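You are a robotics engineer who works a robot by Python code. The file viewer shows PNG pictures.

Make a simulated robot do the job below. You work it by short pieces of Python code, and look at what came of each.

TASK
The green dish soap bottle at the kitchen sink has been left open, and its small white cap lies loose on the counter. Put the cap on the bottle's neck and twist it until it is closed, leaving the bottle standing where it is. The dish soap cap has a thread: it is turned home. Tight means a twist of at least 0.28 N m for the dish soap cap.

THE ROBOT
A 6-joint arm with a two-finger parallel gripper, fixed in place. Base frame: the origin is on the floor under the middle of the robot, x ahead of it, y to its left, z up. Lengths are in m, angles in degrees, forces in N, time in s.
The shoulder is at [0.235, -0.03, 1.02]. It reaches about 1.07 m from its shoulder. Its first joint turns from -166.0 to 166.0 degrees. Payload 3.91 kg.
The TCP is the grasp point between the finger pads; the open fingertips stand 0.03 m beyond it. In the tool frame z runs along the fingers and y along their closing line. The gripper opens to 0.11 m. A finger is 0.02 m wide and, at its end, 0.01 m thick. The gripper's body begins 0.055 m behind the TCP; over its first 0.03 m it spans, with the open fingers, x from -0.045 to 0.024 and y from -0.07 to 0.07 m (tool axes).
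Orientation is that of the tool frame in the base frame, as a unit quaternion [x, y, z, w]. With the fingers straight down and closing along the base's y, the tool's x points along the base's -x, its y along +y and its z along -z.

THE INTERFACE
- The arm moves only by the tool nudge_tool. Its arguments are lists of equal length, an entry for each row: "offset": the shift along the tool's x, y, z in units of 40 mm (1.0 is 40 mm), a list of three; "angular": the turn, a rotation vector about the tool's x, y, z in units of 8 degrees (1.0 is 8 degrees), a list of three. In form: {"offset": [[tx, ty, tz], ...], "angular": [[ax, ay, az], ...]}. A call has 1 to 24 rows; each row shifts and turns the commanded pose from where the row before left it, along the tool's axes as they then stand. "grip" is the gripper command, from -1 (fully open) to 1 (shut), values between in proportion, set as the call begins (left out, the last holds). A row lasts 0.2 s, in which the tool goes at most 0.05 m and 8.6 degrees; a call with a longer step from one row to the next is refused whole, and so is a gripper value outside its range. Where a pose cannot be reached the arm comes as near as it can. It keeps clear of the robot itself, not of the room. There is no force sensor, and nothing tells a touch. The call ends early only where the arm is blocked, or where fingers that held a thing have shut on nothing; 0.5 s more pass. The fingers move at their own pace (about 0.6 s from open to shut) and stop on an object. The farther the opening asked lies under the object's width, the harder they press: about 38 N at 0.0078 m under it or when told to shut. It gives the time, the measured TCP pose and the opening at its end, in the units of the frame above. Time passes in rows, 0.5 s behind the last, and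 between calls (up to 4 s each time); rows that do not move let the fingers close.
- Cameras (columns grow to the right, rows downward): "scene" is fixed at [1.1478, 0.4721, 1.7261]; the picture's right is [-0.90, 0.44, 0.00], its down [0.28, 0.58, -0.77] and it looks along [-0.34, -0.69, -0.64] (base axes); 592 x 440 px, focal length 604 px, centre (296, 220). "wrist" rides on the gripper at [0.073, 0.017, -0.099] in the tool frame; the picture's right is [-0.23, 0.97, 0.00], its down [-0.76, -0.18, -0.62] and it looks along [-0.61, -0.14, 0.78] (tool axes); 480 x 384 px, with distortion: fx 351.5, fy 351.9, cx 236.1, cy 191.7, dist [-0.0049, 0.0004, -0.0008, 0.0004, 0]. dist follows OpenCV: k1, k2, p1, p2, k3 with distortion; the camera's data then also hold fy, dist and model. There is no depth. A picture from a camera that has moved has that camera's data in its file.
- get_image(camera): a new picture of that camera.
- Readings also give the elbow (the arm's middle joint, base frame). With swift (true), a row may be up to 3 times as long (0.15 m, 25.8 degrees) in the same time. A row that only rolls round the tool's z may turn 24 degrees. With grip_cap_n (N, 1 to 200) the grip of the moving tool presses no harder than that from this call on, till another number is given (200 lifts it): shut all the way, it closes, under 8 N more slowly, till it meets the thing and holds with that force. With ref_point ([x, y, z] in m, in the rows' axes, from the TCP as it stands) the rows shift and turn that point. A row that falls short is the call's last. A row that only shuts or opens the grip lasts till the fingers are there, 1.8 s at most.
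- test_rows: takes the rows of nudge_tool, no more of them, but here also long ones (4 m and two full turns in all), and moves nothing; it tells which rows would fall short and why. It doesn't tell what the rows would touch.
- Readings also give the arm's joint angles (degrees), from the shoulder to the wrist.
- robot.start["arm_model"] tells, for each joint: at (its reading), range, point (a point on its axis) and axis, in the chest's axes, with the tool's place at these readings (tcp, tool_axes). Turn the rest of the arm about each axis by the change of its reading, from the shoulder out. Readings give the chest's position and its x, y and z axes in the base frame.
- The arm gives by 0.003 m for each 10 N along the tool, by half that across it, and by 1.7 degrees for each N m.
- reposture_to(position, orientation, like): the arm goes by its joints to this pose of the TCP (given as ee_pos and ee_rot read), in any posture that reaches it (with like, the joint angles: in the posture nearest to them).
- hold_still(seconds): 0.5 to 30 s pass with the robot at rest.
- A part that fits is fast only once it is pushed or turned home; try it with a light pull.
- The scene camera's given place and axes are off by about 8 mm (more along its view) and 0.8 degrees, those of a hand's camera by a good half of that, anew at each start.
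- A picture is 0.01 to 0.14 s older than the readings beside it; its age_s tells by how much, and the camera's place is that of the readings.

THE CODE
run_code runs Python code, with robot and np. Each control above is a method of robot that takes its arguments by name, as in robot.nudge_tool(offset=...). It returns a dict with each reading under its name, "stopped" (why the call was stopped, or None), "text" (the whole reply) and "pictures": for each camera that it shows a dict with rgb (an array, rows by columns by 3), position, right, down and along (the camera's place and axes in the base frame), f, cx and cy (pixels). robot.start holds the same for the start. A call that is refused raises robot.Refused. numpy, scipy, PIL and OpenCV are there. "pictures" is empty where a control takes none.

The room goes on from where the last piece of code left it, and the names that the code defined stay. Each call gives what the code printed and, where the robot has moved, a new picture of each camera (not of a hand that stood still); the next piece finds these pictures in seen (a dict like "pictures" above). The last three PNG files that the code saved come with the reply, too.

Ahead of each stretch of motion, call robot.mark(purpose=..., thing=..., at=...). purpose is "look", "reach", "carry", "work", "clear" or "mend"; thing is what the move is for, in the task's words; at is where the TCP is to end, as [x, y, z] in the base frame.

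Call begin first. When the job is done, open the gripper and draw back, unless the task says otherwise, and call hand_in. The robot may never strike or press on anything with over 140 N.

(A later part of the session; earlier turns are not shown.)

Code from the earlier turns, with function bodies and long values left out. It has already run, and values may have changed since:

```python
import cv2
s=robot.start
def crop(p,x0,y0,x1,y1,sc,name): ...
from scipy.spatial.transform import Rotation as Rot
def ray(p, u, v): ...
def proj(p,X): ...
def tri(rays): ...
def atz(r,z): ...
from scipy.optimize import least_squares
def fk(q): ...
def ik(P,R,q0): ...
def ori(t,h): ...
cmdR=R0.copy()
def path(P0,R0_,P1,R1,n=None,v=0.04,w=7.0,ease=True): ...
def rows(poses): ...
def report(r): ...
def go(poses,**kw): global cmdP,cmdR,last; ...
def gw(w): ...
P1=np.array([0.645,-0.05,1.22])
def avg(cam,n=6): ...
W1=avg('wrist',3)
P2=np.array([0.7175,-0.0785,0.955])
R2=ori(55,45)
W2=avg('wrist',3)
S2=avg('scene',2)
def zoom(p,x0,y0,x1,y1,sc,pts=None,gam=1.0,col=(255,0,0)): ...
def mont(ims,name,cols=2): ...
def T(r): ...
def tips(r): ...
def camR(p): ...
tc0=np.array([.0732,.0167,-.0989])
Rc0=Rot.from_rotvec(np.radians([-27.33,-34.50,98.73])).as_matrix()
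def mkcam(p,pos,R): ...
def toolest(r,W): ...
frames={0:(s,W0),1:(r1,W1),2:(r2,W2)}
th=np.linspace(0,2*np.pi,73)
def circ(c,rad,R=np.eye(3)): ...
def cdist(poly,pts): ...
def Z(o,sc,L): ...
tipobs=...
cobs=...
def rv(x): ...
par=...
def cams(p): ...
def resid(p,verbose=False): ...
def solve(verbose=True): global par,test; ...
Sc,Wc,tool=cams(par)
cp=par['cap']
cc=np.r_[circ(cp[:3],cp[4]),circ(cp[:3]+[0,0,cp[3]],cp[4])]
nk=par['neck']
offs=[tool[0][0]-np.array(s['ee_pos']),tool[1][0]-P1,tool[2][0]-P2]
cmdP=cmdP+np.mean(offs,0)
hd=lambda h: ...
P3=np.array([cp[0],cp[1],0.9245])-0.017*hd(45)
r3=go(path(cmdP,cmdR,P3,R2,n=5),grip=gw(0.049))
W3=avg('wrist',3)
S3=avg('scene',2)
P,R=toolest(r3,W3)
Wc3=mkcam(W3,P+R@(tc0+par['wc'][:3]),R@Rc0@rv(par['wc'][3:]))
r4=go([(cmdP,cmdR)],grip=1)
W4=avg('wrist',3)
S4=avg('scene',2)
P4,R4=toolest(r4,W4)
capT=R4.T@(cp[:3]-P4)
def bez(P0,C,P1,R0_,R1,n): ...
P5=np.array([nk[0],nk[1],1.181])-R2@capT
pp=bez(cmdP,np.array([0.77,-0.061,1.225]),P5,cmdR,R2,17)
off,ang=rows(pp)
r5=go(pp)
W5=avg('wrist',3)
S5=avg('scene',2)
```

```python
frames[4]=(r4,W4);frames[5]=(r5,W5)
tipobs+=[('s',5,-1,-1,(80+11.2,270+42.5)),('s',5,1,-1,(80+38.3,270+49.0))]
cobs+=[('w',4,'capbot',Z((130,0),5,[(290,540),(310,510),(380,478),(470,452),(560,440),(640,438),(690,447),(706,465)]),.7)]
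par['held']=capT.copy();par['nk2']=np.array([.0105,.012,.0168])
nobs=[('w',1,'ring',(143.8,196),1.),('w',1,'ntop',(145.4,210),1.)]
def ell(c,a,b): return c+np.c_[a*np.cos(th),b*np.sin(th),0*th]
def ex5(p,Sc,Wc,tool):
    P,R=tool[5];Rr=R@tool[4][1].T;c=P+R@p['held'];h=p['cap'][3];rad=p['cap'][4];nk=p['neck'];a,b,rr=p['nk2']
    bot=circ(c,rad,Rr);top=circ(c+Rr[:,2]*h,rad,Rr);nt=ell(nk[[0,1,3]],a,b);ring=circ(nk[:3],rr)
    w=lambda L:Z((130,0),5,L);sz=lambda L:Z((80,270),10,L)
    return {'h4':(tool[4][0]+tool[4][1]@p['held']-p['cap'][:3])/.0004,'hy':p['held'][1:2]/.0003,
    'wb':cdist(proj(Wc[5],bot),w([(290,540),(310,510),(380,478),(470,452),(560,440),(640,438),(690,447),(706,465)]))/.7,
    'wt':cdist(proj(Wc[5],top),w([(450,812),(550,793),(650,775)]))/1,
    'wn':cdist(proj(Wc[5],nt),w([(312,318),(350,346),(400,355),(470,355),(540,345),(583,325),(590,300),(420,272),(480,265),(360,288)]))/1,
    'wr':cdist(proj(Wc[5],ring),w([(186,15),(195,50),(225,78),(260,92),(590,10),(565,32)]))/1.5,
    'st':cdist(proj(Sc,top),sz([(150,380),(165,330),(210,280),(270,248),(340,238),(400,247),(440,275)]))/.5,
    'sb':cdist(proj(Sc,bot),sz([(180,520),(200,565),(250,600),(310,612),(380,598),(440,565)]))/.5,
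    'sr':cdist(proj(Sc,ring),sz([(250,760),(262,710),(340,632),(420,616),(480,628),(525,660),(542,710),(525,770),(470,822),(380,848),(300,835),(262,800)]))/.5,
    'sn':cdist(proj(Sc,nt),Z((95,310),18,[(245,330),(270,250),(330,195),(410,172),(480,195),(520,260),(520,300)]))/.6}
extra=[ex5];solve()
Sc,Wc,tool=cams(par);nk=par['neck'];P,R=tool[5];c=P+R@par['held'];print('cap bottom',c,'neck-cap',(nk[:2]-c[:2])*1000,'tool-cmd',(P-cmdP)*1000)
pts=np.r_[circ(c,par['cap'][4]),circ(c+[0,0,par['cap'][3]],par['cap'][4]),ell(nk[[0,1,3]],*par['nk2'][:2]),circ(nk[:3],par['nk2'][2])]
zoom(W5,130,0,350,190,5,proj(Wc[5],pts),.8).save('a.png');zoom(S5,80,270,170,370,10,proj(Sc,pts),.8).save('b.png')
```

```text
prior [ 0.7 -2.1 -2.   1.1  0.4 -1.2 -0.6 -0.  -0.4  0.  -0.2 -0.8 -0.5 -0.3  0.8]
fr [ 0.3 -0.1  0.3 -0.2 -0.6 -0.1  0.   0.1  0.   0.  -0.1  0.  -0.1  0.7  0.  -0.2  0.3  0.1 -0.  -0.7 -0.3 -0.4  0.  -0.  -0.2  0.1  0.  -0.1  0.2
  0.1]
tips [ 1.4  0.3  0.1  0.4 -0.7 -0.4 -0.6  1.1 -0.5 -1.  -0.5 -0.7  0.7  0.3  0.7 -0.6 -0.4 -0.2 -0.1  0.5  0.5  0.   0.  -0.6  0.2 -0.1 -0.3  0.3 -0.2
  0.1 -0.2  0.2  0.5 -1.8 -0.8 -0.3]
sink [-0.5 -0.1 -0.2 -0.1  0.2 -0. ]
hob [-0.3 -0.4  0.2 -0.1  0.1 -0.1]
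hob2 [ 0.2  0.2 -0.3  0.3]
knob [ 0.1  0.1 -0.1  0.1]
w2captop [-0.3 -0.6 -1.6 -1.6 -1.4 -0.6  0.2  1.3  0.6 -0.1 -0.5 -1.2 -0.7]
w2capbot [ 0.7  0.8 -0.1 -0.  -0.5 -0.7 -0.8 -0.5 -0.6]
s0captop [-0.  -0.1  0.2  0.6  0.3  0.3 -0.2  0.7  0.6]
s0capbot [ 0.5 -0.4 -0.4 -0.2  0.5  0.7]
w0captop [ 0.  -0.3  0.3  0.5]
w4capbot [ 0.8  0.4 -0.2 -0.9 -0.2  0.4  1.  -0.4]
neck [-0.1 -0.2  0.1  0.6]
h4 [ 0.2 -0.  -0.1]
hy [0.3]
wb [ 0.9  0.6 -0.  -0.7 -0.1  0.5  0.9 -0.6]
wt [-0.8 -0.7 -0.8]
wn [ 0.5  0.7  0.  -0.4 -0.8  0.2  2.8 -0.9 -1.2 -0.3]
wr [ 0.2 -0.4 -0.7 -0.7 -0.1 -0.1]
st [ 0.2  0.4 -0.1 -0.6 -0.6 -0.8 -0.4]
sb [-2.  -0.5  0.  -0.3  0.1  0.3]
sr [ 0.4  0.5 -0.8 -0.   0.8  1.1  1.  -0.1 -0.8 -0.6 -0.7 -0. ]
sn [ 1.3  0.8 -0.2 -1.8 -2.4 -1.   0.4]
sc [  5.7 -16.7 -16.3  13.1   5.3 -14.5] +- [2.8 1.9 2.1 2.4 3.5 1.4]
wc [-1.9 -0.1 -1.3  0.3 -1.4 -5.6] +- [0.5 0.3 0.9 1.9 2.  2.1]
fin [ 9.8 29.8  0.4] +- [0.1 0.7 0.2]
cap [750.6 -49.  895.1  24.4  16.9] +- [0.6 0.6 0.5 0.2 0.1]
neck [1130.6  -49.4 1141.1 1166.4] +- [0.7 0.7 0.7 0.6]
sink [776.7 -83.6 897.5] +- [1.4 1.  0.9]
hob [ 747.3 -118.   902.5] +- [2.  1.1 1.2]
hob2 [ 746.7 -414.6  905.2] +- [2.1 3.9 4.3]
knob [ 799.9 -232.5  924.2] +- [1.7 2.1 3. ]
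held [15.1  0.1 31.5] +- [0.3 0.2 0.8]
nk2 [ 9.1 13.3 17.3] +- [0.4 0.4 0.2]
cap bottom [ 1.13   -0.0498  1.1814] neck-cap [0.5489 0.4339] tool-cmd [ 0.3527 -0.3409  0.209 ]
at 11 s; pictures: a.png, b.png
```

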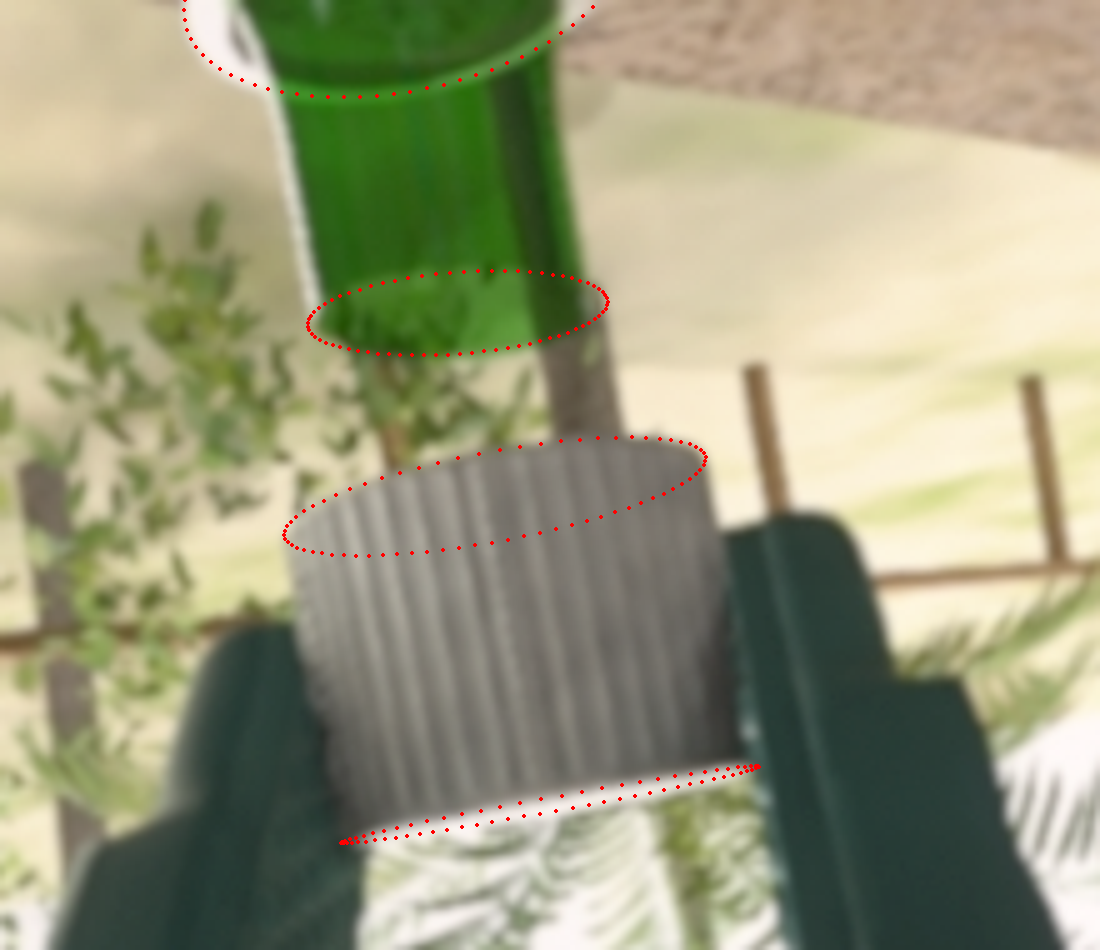

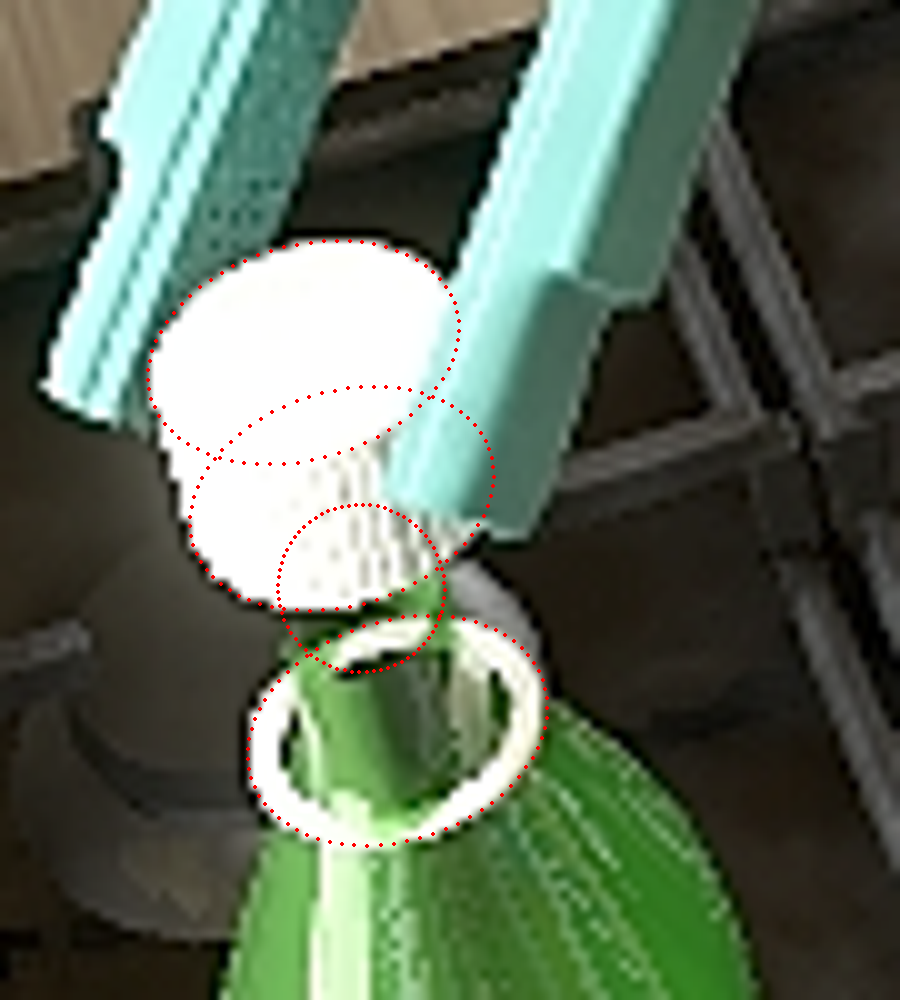

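```python
axis=nk[:2].copy()-np.array([.0002,-.0002]);heldT=par['held'].copy()
def pose(h,zb,fw=0.):
    R=ori(55,h);return np.r_[axis,zb]-R@heldT+fw*hd(h),R
snaps=[]
def snap(r,show=True):
    W=avg('wrist',3);S=avg('scene',3);P,R=toolest(r,W);snaps.append(dict(r=r,W=W,S=S,P=P,R=R,cP=cmdP.copy(),cR=cmdR.copy()))
    Pf,Rf=fk(r['joint angles'])
    print(len(snaps)-1,'est-cmd mm',((P-cmdP)*1000).round(2),'deg',np.degrees(Rot.from_matrix(R@cmdR.T).as_rotvec()).round(2),'| fk-cmd',((Pf-cmdP)*1000).round(2),np.degrees(Rot.from_matrix(Rf@cmdR.T).as_rotvec()).round(2),'| cap bottom',(P+R@heldT).round(4))
    Wk=mkcam(W,P+R@(tc0+par['wc'][:3]),R@Rc0@rv(par['wc'][3:]));c=P+R@heldT;snaps[-1]['Wk']=Wk
    pts=np.r_[circ(c,par['cap'][4]),circ(c+[0,0,par['cap'][3]],par['cap'][4]),circ(nk[:3],par['nk2'][2])][::2]
    if show:
        zoom(W,130,0,350,190,5,proj(Wk,pts),.8).save('a.png');mont([zoom(S5,80,280,190,440,5,None,.8),zoom(S,80,280,190,440,5,None,.8)],'b.png')
r=go(path(cmdP,cmdR,*pose(50,1.147),n=7));snap(r)
```

```text
t 12.6 stopped None pos [1.1186, -0.0623, 1.1791] err mm [-0.78  0.1   1.67] rot err [ 0.07 -0.08  0.17] grip 0.0324 q [11.7, 51.6, 0.0, 38.3, 51.6, 67.2, -72.9]
0 est-cmd mm [-0.7   0.98  1.66] deg [ 0.12 -0.13  0.12] | fk-cmd [-0.71 -0.03  1.36] [ 0.04 -0.13  0.08] | cap bottom [ 1.1297 -0.0481  1.1487]
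at 13 s; pictures: scene, wrist, a.png, b.png
```

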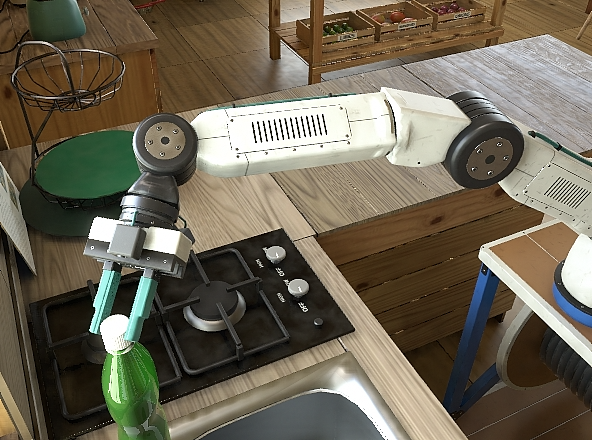

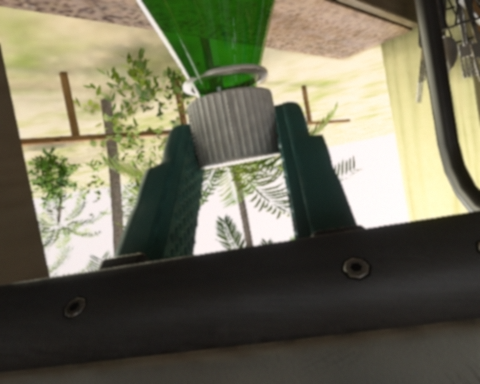

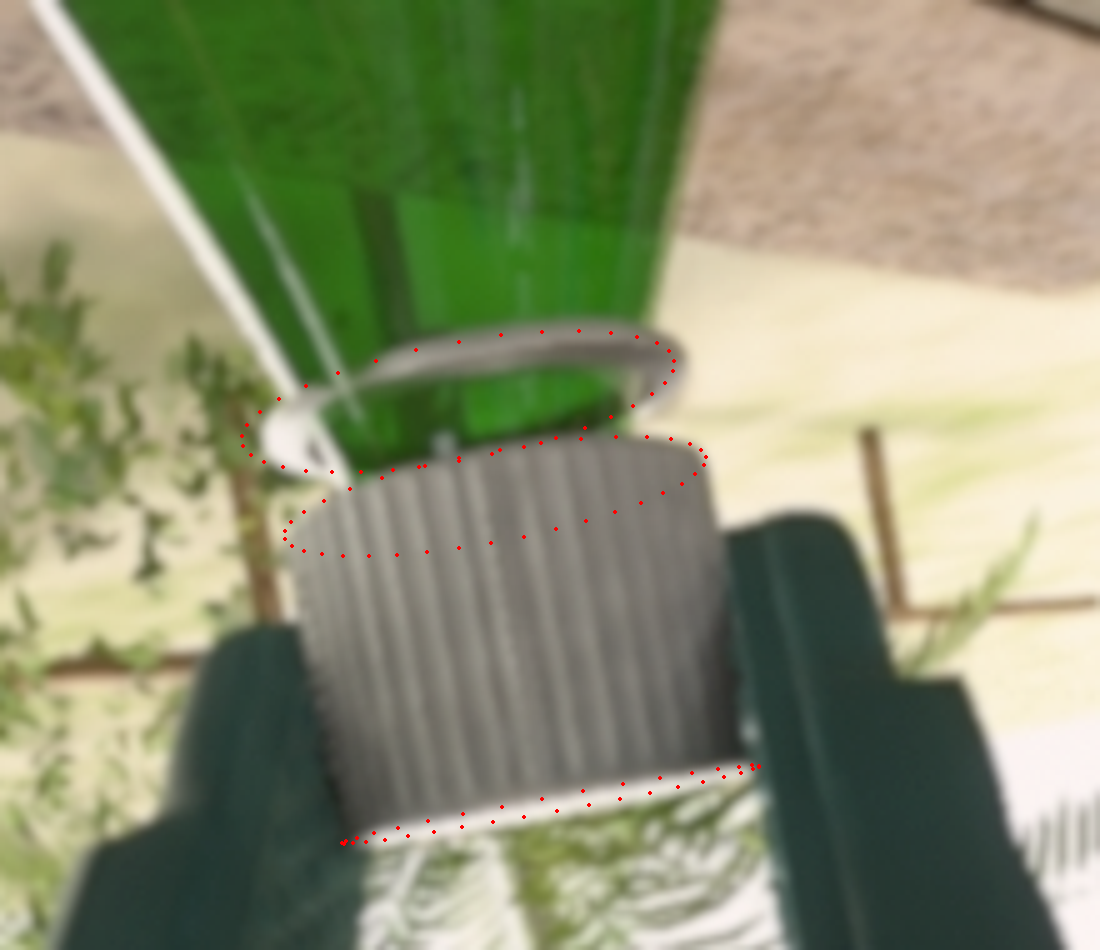

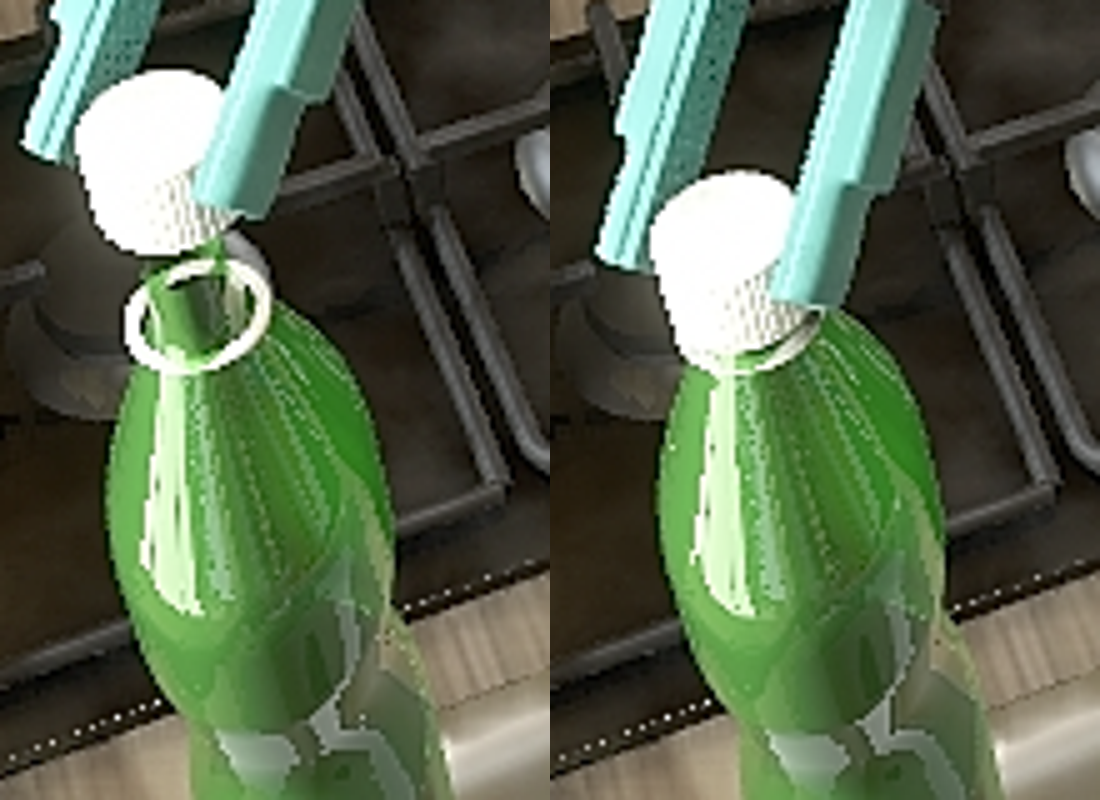

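```python
def arc(h0,h1,z0,z1,f0=0.,f1=0.,step=6.5):
    n=int(np.ceil(abs(h1-h0)/step))+1;w=np.ones(n);w[0]=w[-1]=.5;u=np.cumsum(w)/w.sum()
    return [pose(h0+(h1-h0)*k,z0+(z1-z0)*k,f0+(f1-f0)*k) for k in u]
pp=arc(50,-50,1.1465,1.1455,.0004,.0004)
off,ang=rows(pp);t_=robot.test_rows(offset=off,angular=ang)['text'];print(t_)
if 'every row' in t_:
    robot.mark(purpose="work",thing="dish soap cap",at=pp[-1][0].tolist())
    r=go(pp);snap(r)
```

```text
every row is in reach
t 16.4 stopped None pos [1.1195, -0.0358, 1.1785] err mm [-0.02  0.59  2.57] rot err [-0.05 -0.14  0.26] grip 0.0322 q [-9.0, 49.6, 0.0, 42.2, -51.5, 63.6, 72.4]
1 est-cmd mm [0.61 0.58 2.01] deg [-0.06 -0.17  0.27] | fk-cmd [-0.42  0.44  1.26] [-0.11 -0.12  0.33] | cap bottom [ 1.1314 -0.0489  1.1476]
at 16 s; pictures: scene, wrist, a.png, b.png
```

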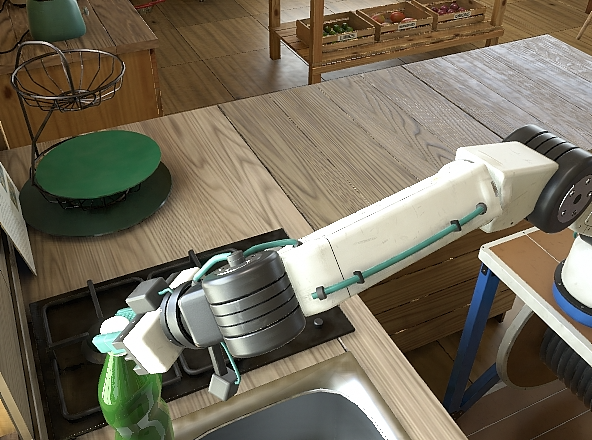

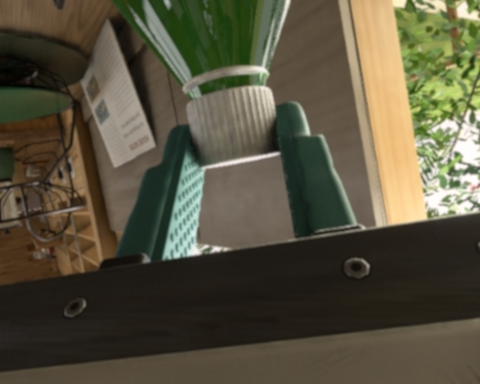

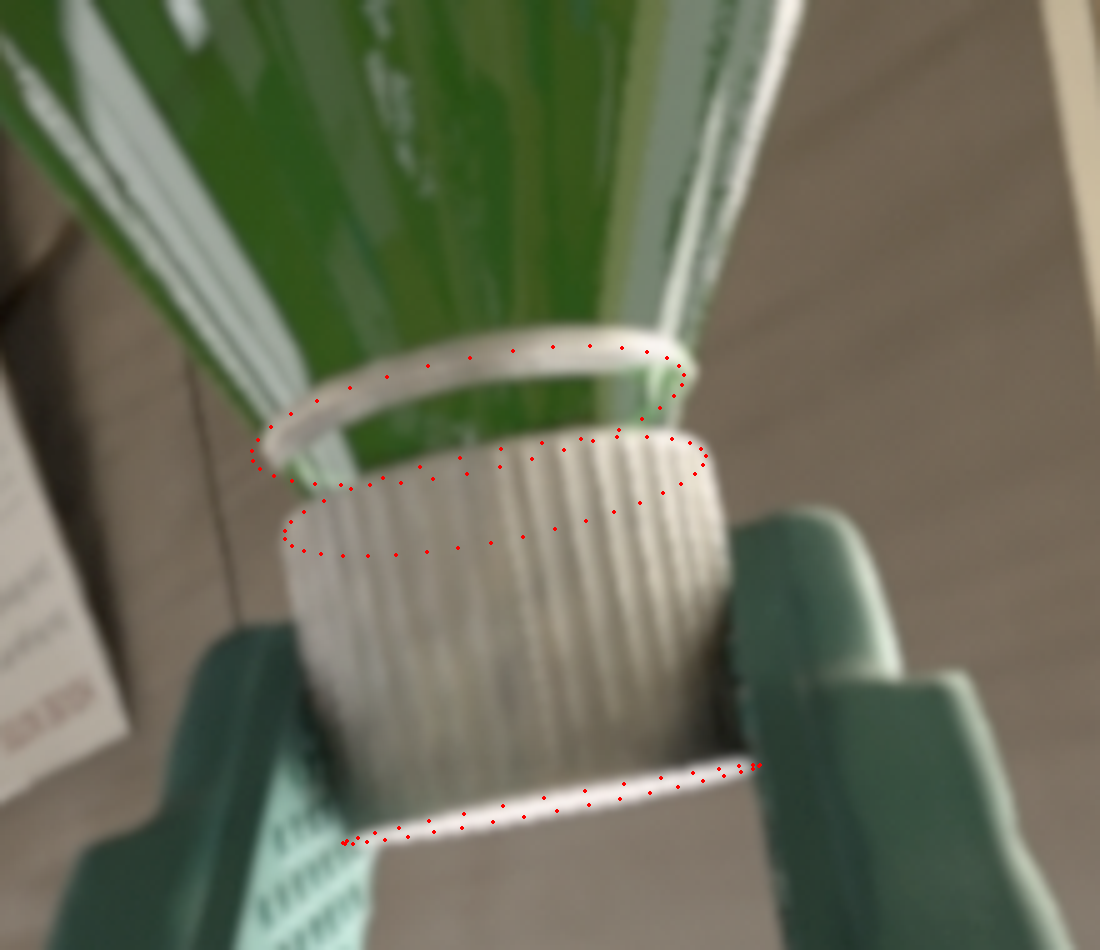

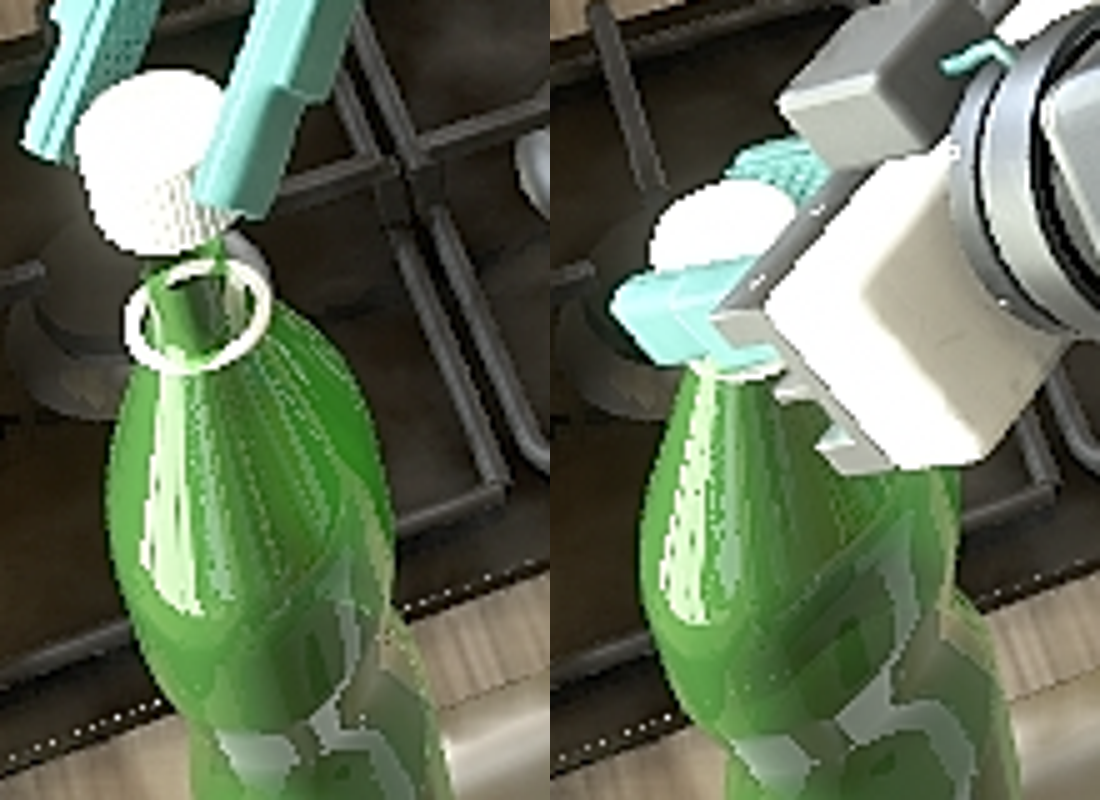

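```python
def gmask(p,thr=12):
    a=p['rgb'].astype(float);g=a[...,1]-np.maximum(a[...,0],a[...,2]);return g
ims=[]
for p in [S2,snaps[0]['S'],snaps[1]['S']]:
    ims.append(zoom(p,85,320,185,440,4,None,.7))
for p in [S2,snaps[0]['S'],snaps[1]['S']]:
    g=np.clip(gmask(p)*8+60,0,255).astype(np.uint8);ims.append(zoom({'rgb':np.dstack([g]*3)},85,320,185,440,4))
mont(ims,'a.png',3)
zoom(W1,85,40,185,220,6,None,.6).save('b.png')
mont([zoom(W4,5,170,125,290,5,None,.6),zoom(W2,10,150,130,290,5,None,.6)],'c.png')
```

```text
at 16 s; pictures: a.png, b.png, c.png
```

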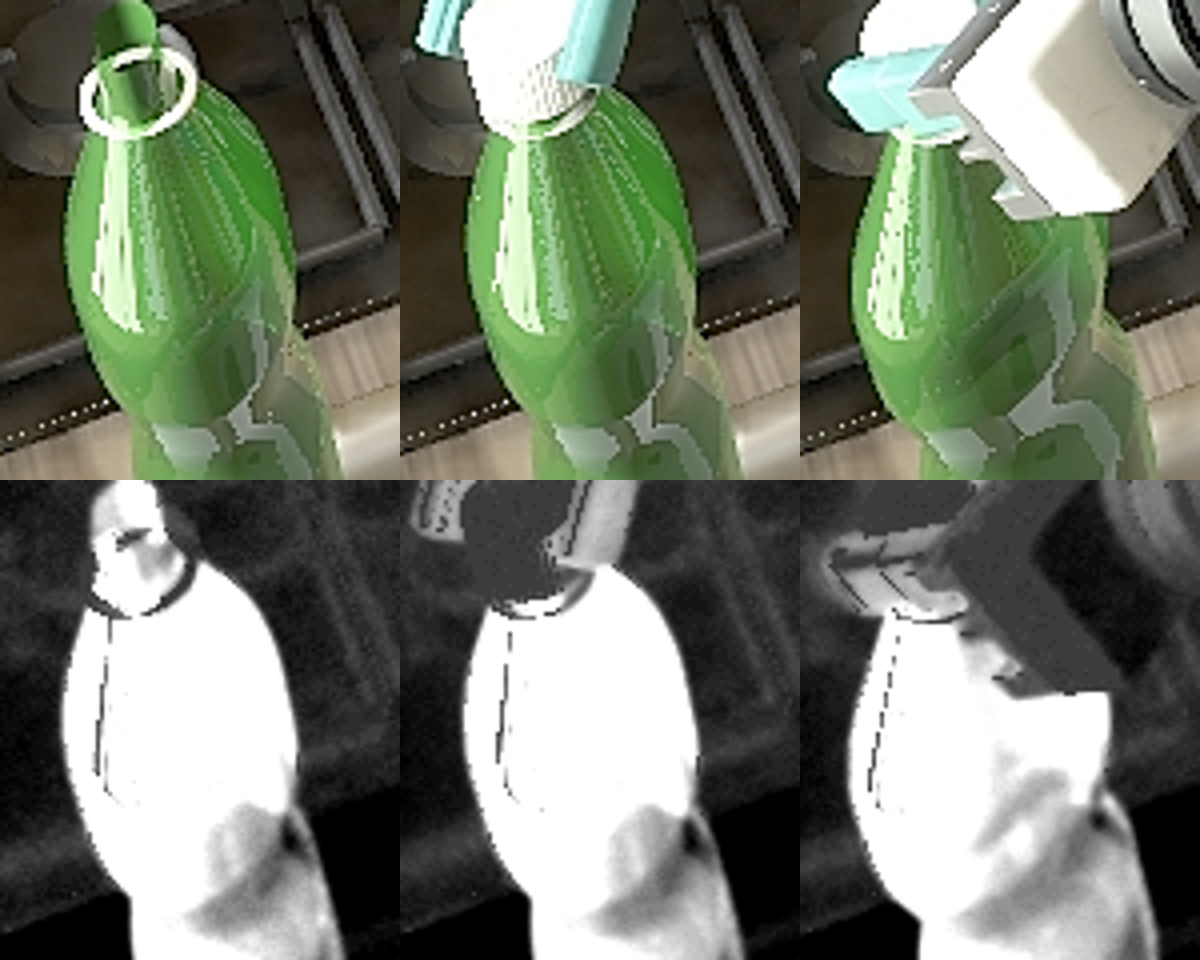

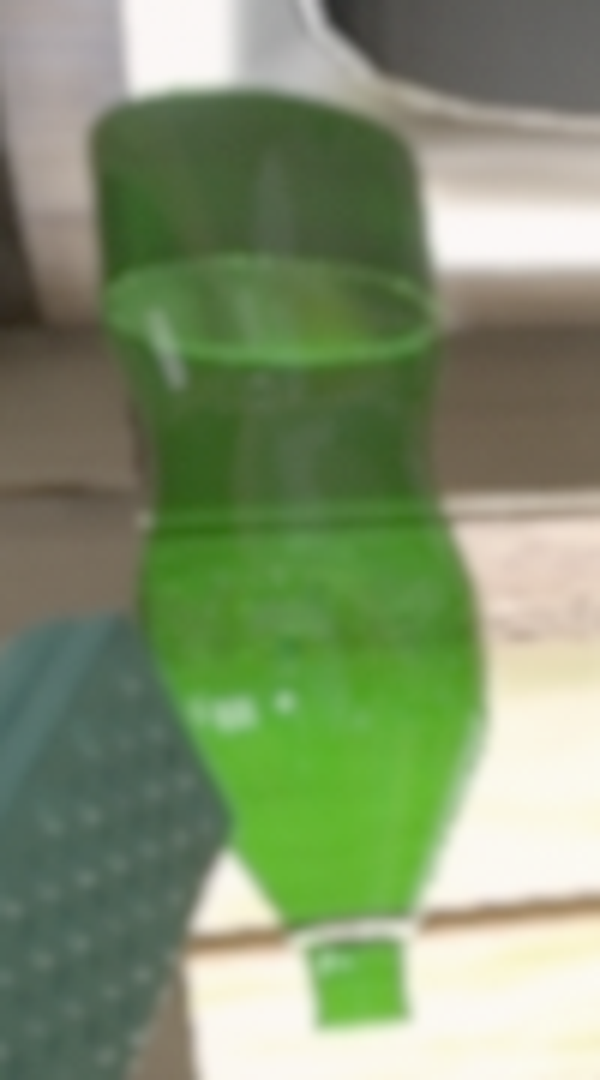

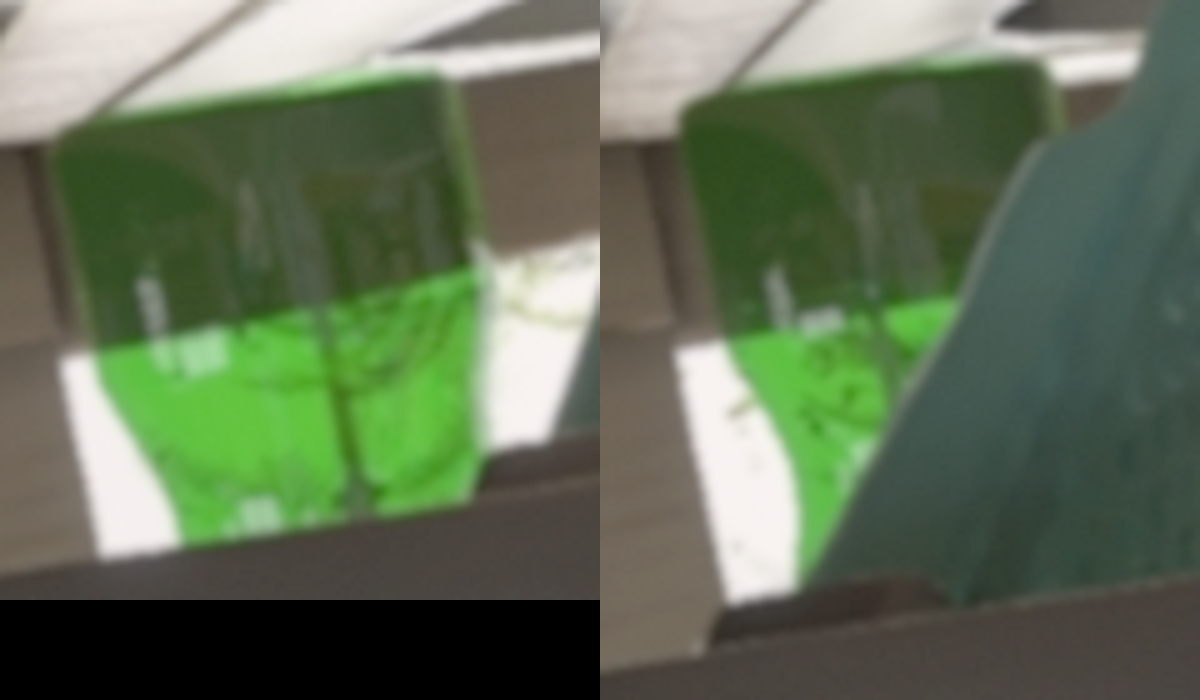

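```python
from scipy.interpolate import PchipInterpolator
zk=np.array([.897,.905,.93,.96,.98,1.0,1.02,1.04,1.06,1.08,1.10,1.12,1.14,1.15]);zz=np.linspace(.898,1.149,200)
def scontour(p,rowsL,rowsR,thr=12):
    g=cv2.GaussianBlur(gmask(p),(0,0),.5);pts=[]
    for v in rowsL:
        row=g[v,88:135];i=np.argmax(row>thr)
        if i>0: pts.append((88+i-.5+(thr-row[i-1])/(row[i]-row[i-1]),v+.5))
    for v in rowsR:
        row=g[v,140:190][::-1];i=np.argmax(row>thr)
        if i>0: pts.append((190-(i-.5+(thr-row[i-1])/(row[i]-row[i-1])),v+.5))
    return np.array(pts)
def rays(cam,pts): return cam['position'],np.array([ray(cam,*uv)[1] for uv in pts])
def sil(rs,prof,k,yaw,top,base):
    o,D=rs;a=PchipInterpolator(zk,prof)
    t0=((top-o[:2])@D[:,:2].T)/(D[:,:2]**2).sum(1);t=t0[:,None]+np.linspace(-.09,.09,361)
    X=o+t[...,None]*D[:,None];z=X[...,2];f=((z-.898)/(1.141-.898))[...,None];d=X[...,:2]-(base+(top-base)*f)
    c,s_=np.cos(yaw),np.sin(yaw);x=c*d[...,0]+s_*d[...,1];y=-s_*d[...,0]+c*d[...,1]
    e=np.sqrt((x/k)**2+y**2)-a(np.clip(z,zk[0],zk[-1]));e=np.maximum(e,.898-z)
    return e.min(1)*1000
w5=lambda L:Z((130,0),5,L)
A=[rays(Wc[1],Z((85,40),6,[(90,140),(95,220),(100,300),(120,370),(135,430),(143,500),(138,570),(140,630),(235,850),(285,925),(415,160),(428,230),(440,310),(441,380),(436,440),(448,520),(473,590),(487,660),(488,730),(462,810),(435,880),(420,912),(120,103),(220,88),(330,105),(390,130)])),
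rays(Sc,scontour(S2,range(356,440,3),list(range(346,398,3))+list(range(412,440,3)))),
rays(snaps[0]['Wk'],w5([(33,0),(120,140),(200,262),(280,385),(724,0),(695,130),(672,240),(652,320)])-[3,0]),
rays(Wc[4],Z((5,170),5,[(50,160),(70,270),(100,380),(150,470),(180,540),(462,100),(482,200),(493,300),(490,400)]))]
B=[rays(Sc,scontour(snaps[1]['S'],range(358,440,3),list(range(376,394,3))+list(range(410,440,3)))),rays(snaps[1]['Wk'],w5([(0,122),(90,220),(180,325),(255,425),(806,0),(768,130),(730,240),(700,330)])-[2,0])]
n_=len(zk)
def fb(x):
    prof=x[:n_];k=x[n_];a=x[n_+1:n_+6];b=x[n_+6:]
    return np.concatenate([sil(r_,prof,k,a[0],a[1:3],a[3:5]) for r_ in A]+[sil(r_,prof,k,b[0],b[1:3],b[3:5]) for r_ in B]+[(a[1:3]-nk[:2])*2000,(a[3:5]-a[1:3])*500,(b[1:3]-nk[:2])*1000,(b[3:5]-b[1:3])*200,np.diff(prof,2)*100])
x0=np.r_[[.042,.046,.047,.046,.043,.04,.042,.046,.047,.043,.035,.026,.018,.014],.68,0,nk[:2],nk[:2],-.3,nk[:2],nk[:2]]
o=least_squares(fb,x0,x_scale=.01,loss='soft_l1');xb=o.x;prof=xb[:n_];kk=xb[n_]
print(prof,kk,'rms',o.fun.std());print('start',np.degrees(xb[n_+1]),xb[n_+2:n_+6]);print('now',np.degrees(xb[n_+6]),xb[n_+7:])
```

```text
[0.0289 0.0474 0.0489 0.0472 0.0426 0.0404 0.0427 0.0487 0.0505 0.0489 0.0398 0.028  0.0167 0.0071] 0.6783133930263482 rms 3.5135904459202316
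start -14.572956468731247 [ 1.1304 -0.0492  1.1313 -0.0495]
now -42.27472264309834 [ 1.1303 -0.0488  1.1317 -0.0446]
at 16 s; pictures: none, as the robot has not moved
```

```python
print(o.fun.round(1))
from scipy import ndimage as ndi
def scontour(p,rowsL,rowsR,thr=12):
    g=cv2.GaussianBlur(gmask(p),(0,0),.5);lab,_=ndi.label(g>thr);m=ndi.binary_dilation(lab==lab[400,125],iterations=2);g=np.where(m,g,0);pts=[]
    for v in rowsL:
        row=g[v,88:135];i=np.argmax(row>thr*1.6)
        if i>0: pts.append((88+i-.5+(thr*1.6-row[i-1])/(row[i]-row[i-1]),v+.5))
    for v in rowsR:
        row=g[v,150:190][::-1];i=np.argmax(row>thr)
        if i>0: pts.append((190-(i-.5+(thr-row[i-1])/(row[i]-row[i-1])),v+.5))
    return np.array(pts)
cA=scontour(S2,range(356,440,3),list(range(346,392,3))+list(range(416,440,3)));cB=scontour(snaps[1]['S'],range(358,440,3),list(range(376,390,3))+list(range(414,440,3)))
A[1]=rays(Sc,cA);B[0]=rays(Sc,cB)
o=least_squares(fb,xb,x_scale=.01,loss='cauchy');xb=o.x;prof=xb[:n_];kk=xb[n_]
print(prof,kk,'rms',o.fun.std());print('start',np.degrees(xb[n_+1]),xb[n_+2:n_+6]);print('now',np.degrees(xb[n_+6]),xb[n_+7:])
def bpts(b):
    L=[];a=PchipInterpolator(zk,prof)
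    for z in zk[1:-1]:
        f=(z-.898)/.243;c=np.r_[b[3:5]+(b[1:3]-b[3:5])*f,z];L.append(c+np.c_[kk*a(z)*np.cos(th),a(z)*np.sin(th),0*th]@rv([0,0,b[0]]).T)
    return np.concatenate(L)
mont([zoom(S2,85,320,185,440,6,proj(Sc,bpts(xb[n_+1:n_+6])),.7),zoom(snaps[1]['S'],85,320,185,440,6,proj(Sc,bpts(xb[n_+6:])),.7)],'a.png')
```

```text
[ -0.1  -0.6   1.5   2.    2.8   1.9  -0.3  -1.9  -1.9  -0.6  -0.4  -0.7   0.8   2.5   1.5  -0.   -1.6  -1.6  -1.6  -0.1   1.    0.4   1.    0.1
  -1.3  -0.5   0.8   0.6   0.5  -0.1   0.2  -0.2   0.1   0.1  -0.    0.2  -0.2   0.2  -0.1   0.1  -0.3  -0.3  -0.3   0.3   0.2   0.1   0.3   0.
  -0.   -0.4  -0.6  -0.6  -0.5  -0.4   0.2   0.4   0.3   0.1   0.3   0.4   0.4   0.2  -0.1  -0.1   0.1   0.5   1.    1.2   0.7  -0.2  -0.6  -1.4
 -22.2 -25.8  -0.6   0.1  -0.3  -0.6   0.1  -0.1   0.    0.2  -1.1  -0.   -0.1   0.3  -0.8  -0.1   0.   -0.2   0.5   0.3   1.   -0.1  -2.1   2.5
   1.8   1.7   0.8   1.2   0.7   0.4  -0.2  -0.2  -0.4  -0.4  -0.   -0.2  -0.   -0.4  -0.4  -0.    0.4   0.4   0.1  -0.3  -0.1  -0.4   0.1  -0.2
   0.1   0.2  -0.2  -1.2  -0.4   0.4   0.3   0.9   1.1   0.8   0.2  -0.3  -0.4 -23.9  -0.7   0.    0.   -0.2  -0.2   0.3   0.3   0.7 -18.    0.3
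  -0.1  -0.7  -0.3  -0.3   0.3  -0.    0.3  -0.4   0.3   0.5  -0.1  -0.3   0.6   0.3   0.8  -1.7  -0.3  -0.3   0.2   0.4   0.4  -0.4  -0.3  -0.8
  -0.3   0.    0.2]
[0.0251 0.0471 0.0483 0.0481 0.0441 0.041  0.0428 0.0497 0.0513 0.0496 0.0399 0.0282 0.0167 0.0069] 0.6640383966482979 rms 1.7377290601773046
start -14.12450848256939 [ 1.1305 -0.0492  1.1301 -0.0498]
now -40.87486308257535 [ 1.1305 -0.0488  1.13   -0.0466]
at 16 s; pictures: a.png
```

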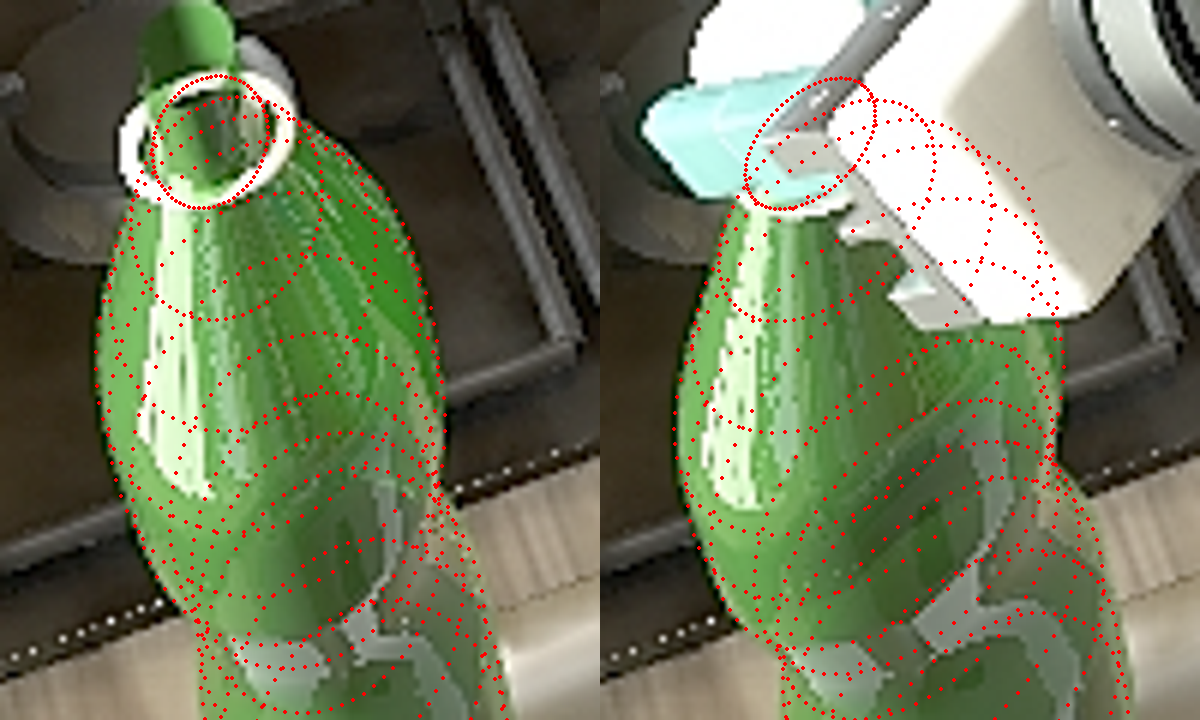

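```python
yaw0=xb[n_+1];bcur=xb[n_+6:].copy()
def bottle(S,rowsR=None):
    global bcur
    c=scontour(S,range(360,440,2),list(range(378,390,2))+list(range(414,440,2)) if rowsR is None else rowsR);rs=rays(Sc,c)
    f=lambda b:np.r_[sil(rs,prof,kk,b[0],b[1:3],b[3:5]),(b[1:3]-nk[:2])*500,(b[3:5]-b[1:3])*400]
    o=least_squares(f,bcur,x_scale=.01,loss='soft_l1');o=least_squares(f,o.x,x_scale=.01,loss='cauchy');bcur=o.x
    print('bottle turned',np.degrees(o.x[0]-yaw0).round(1),'top',o.x[1:3],'base',o.x[3:5],'med res',np.median(abs(o.fun)).round(2))
    return np.degrees(o.x[0]-yaw0)
bottle(S2);bottle(snaps[0]['S']);bottle(snaps[1]['S'])
pp=arc(-50,50,1.1455,1.1455)
robot.mark(purpose="reach",thing="dish soap cap",at=pp[-1][0].tolist())
r=go([(cmdP,cmdR)],grip=gw(0.048));snap(r,False);bottle(snaps[-1]['S'])
zoom(snaps[-1]['W'],130,0,350,190,5,None,.8).save('c.png')
r=go(pp);snap(r);bottle(snaps[-1]['S'])
```

```text
bottle turned 1.1 top [ 1.1306 -0.0492] base [ 1.1302 -0.0482] med res 0.24
bottle turned 0.2 top [ 1.1301 -0.0493] base [ 1.1302 -0.0486] med res 0.23
bottle turned -26.9 top [ 1.1302 -0.0495] base [ 1.1302 -0.0463] med res 0.26
t 17.1 stopped None pos [1.1189, -0.0369, 1.1769] err mm [-0.62 -0.51  0.97] rot err [-0.05 -0.14  0.26] grip 0.0483 q [-8.9, 49.4, 0.0, 42.6, -51.5, 63.4, 72.6]
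2 est-cmd mm [-0.07 -0.26  0.11] deg [-0.07 -0.19  0.28] | fk-cmd [-0.99 -0.94  0.86] [-0.01 -0.17  0.27] | cap bottom [ 1.1307 -0.0497  1.1457]
bottle turned -26.9 top [ 1.1301 -0.0496] base [ 1.1306 -0.046 ] med res 0.28
t 20.9 stopped None pos [1.1185, -0.0636, 1.1776] err mm [-0.88 -1.2   1.67] rot err [-0.32 -0.09  0.1 ] grip 0.0483 q [11.7, 51.5, 0.0, 38.7, 51.3, 66.9, -73.2]
3 est-cmd mm [-0.77 -0.74  0.8 ] deg [-0.29 -0.11  0.06] | fk-cmd [-0.73 -0.99  0.31] [-0.39 -0.15  0.02] | cap bottom [ 1.1296 -0.0501  1.1463]
bottle turned -27.1 top [ 1.1302 -0.0494] base [ 1.1302 -0.0461] med res 0.32
at 21 s; pictures: scene, wrist, c.png, a.png, b.png
```

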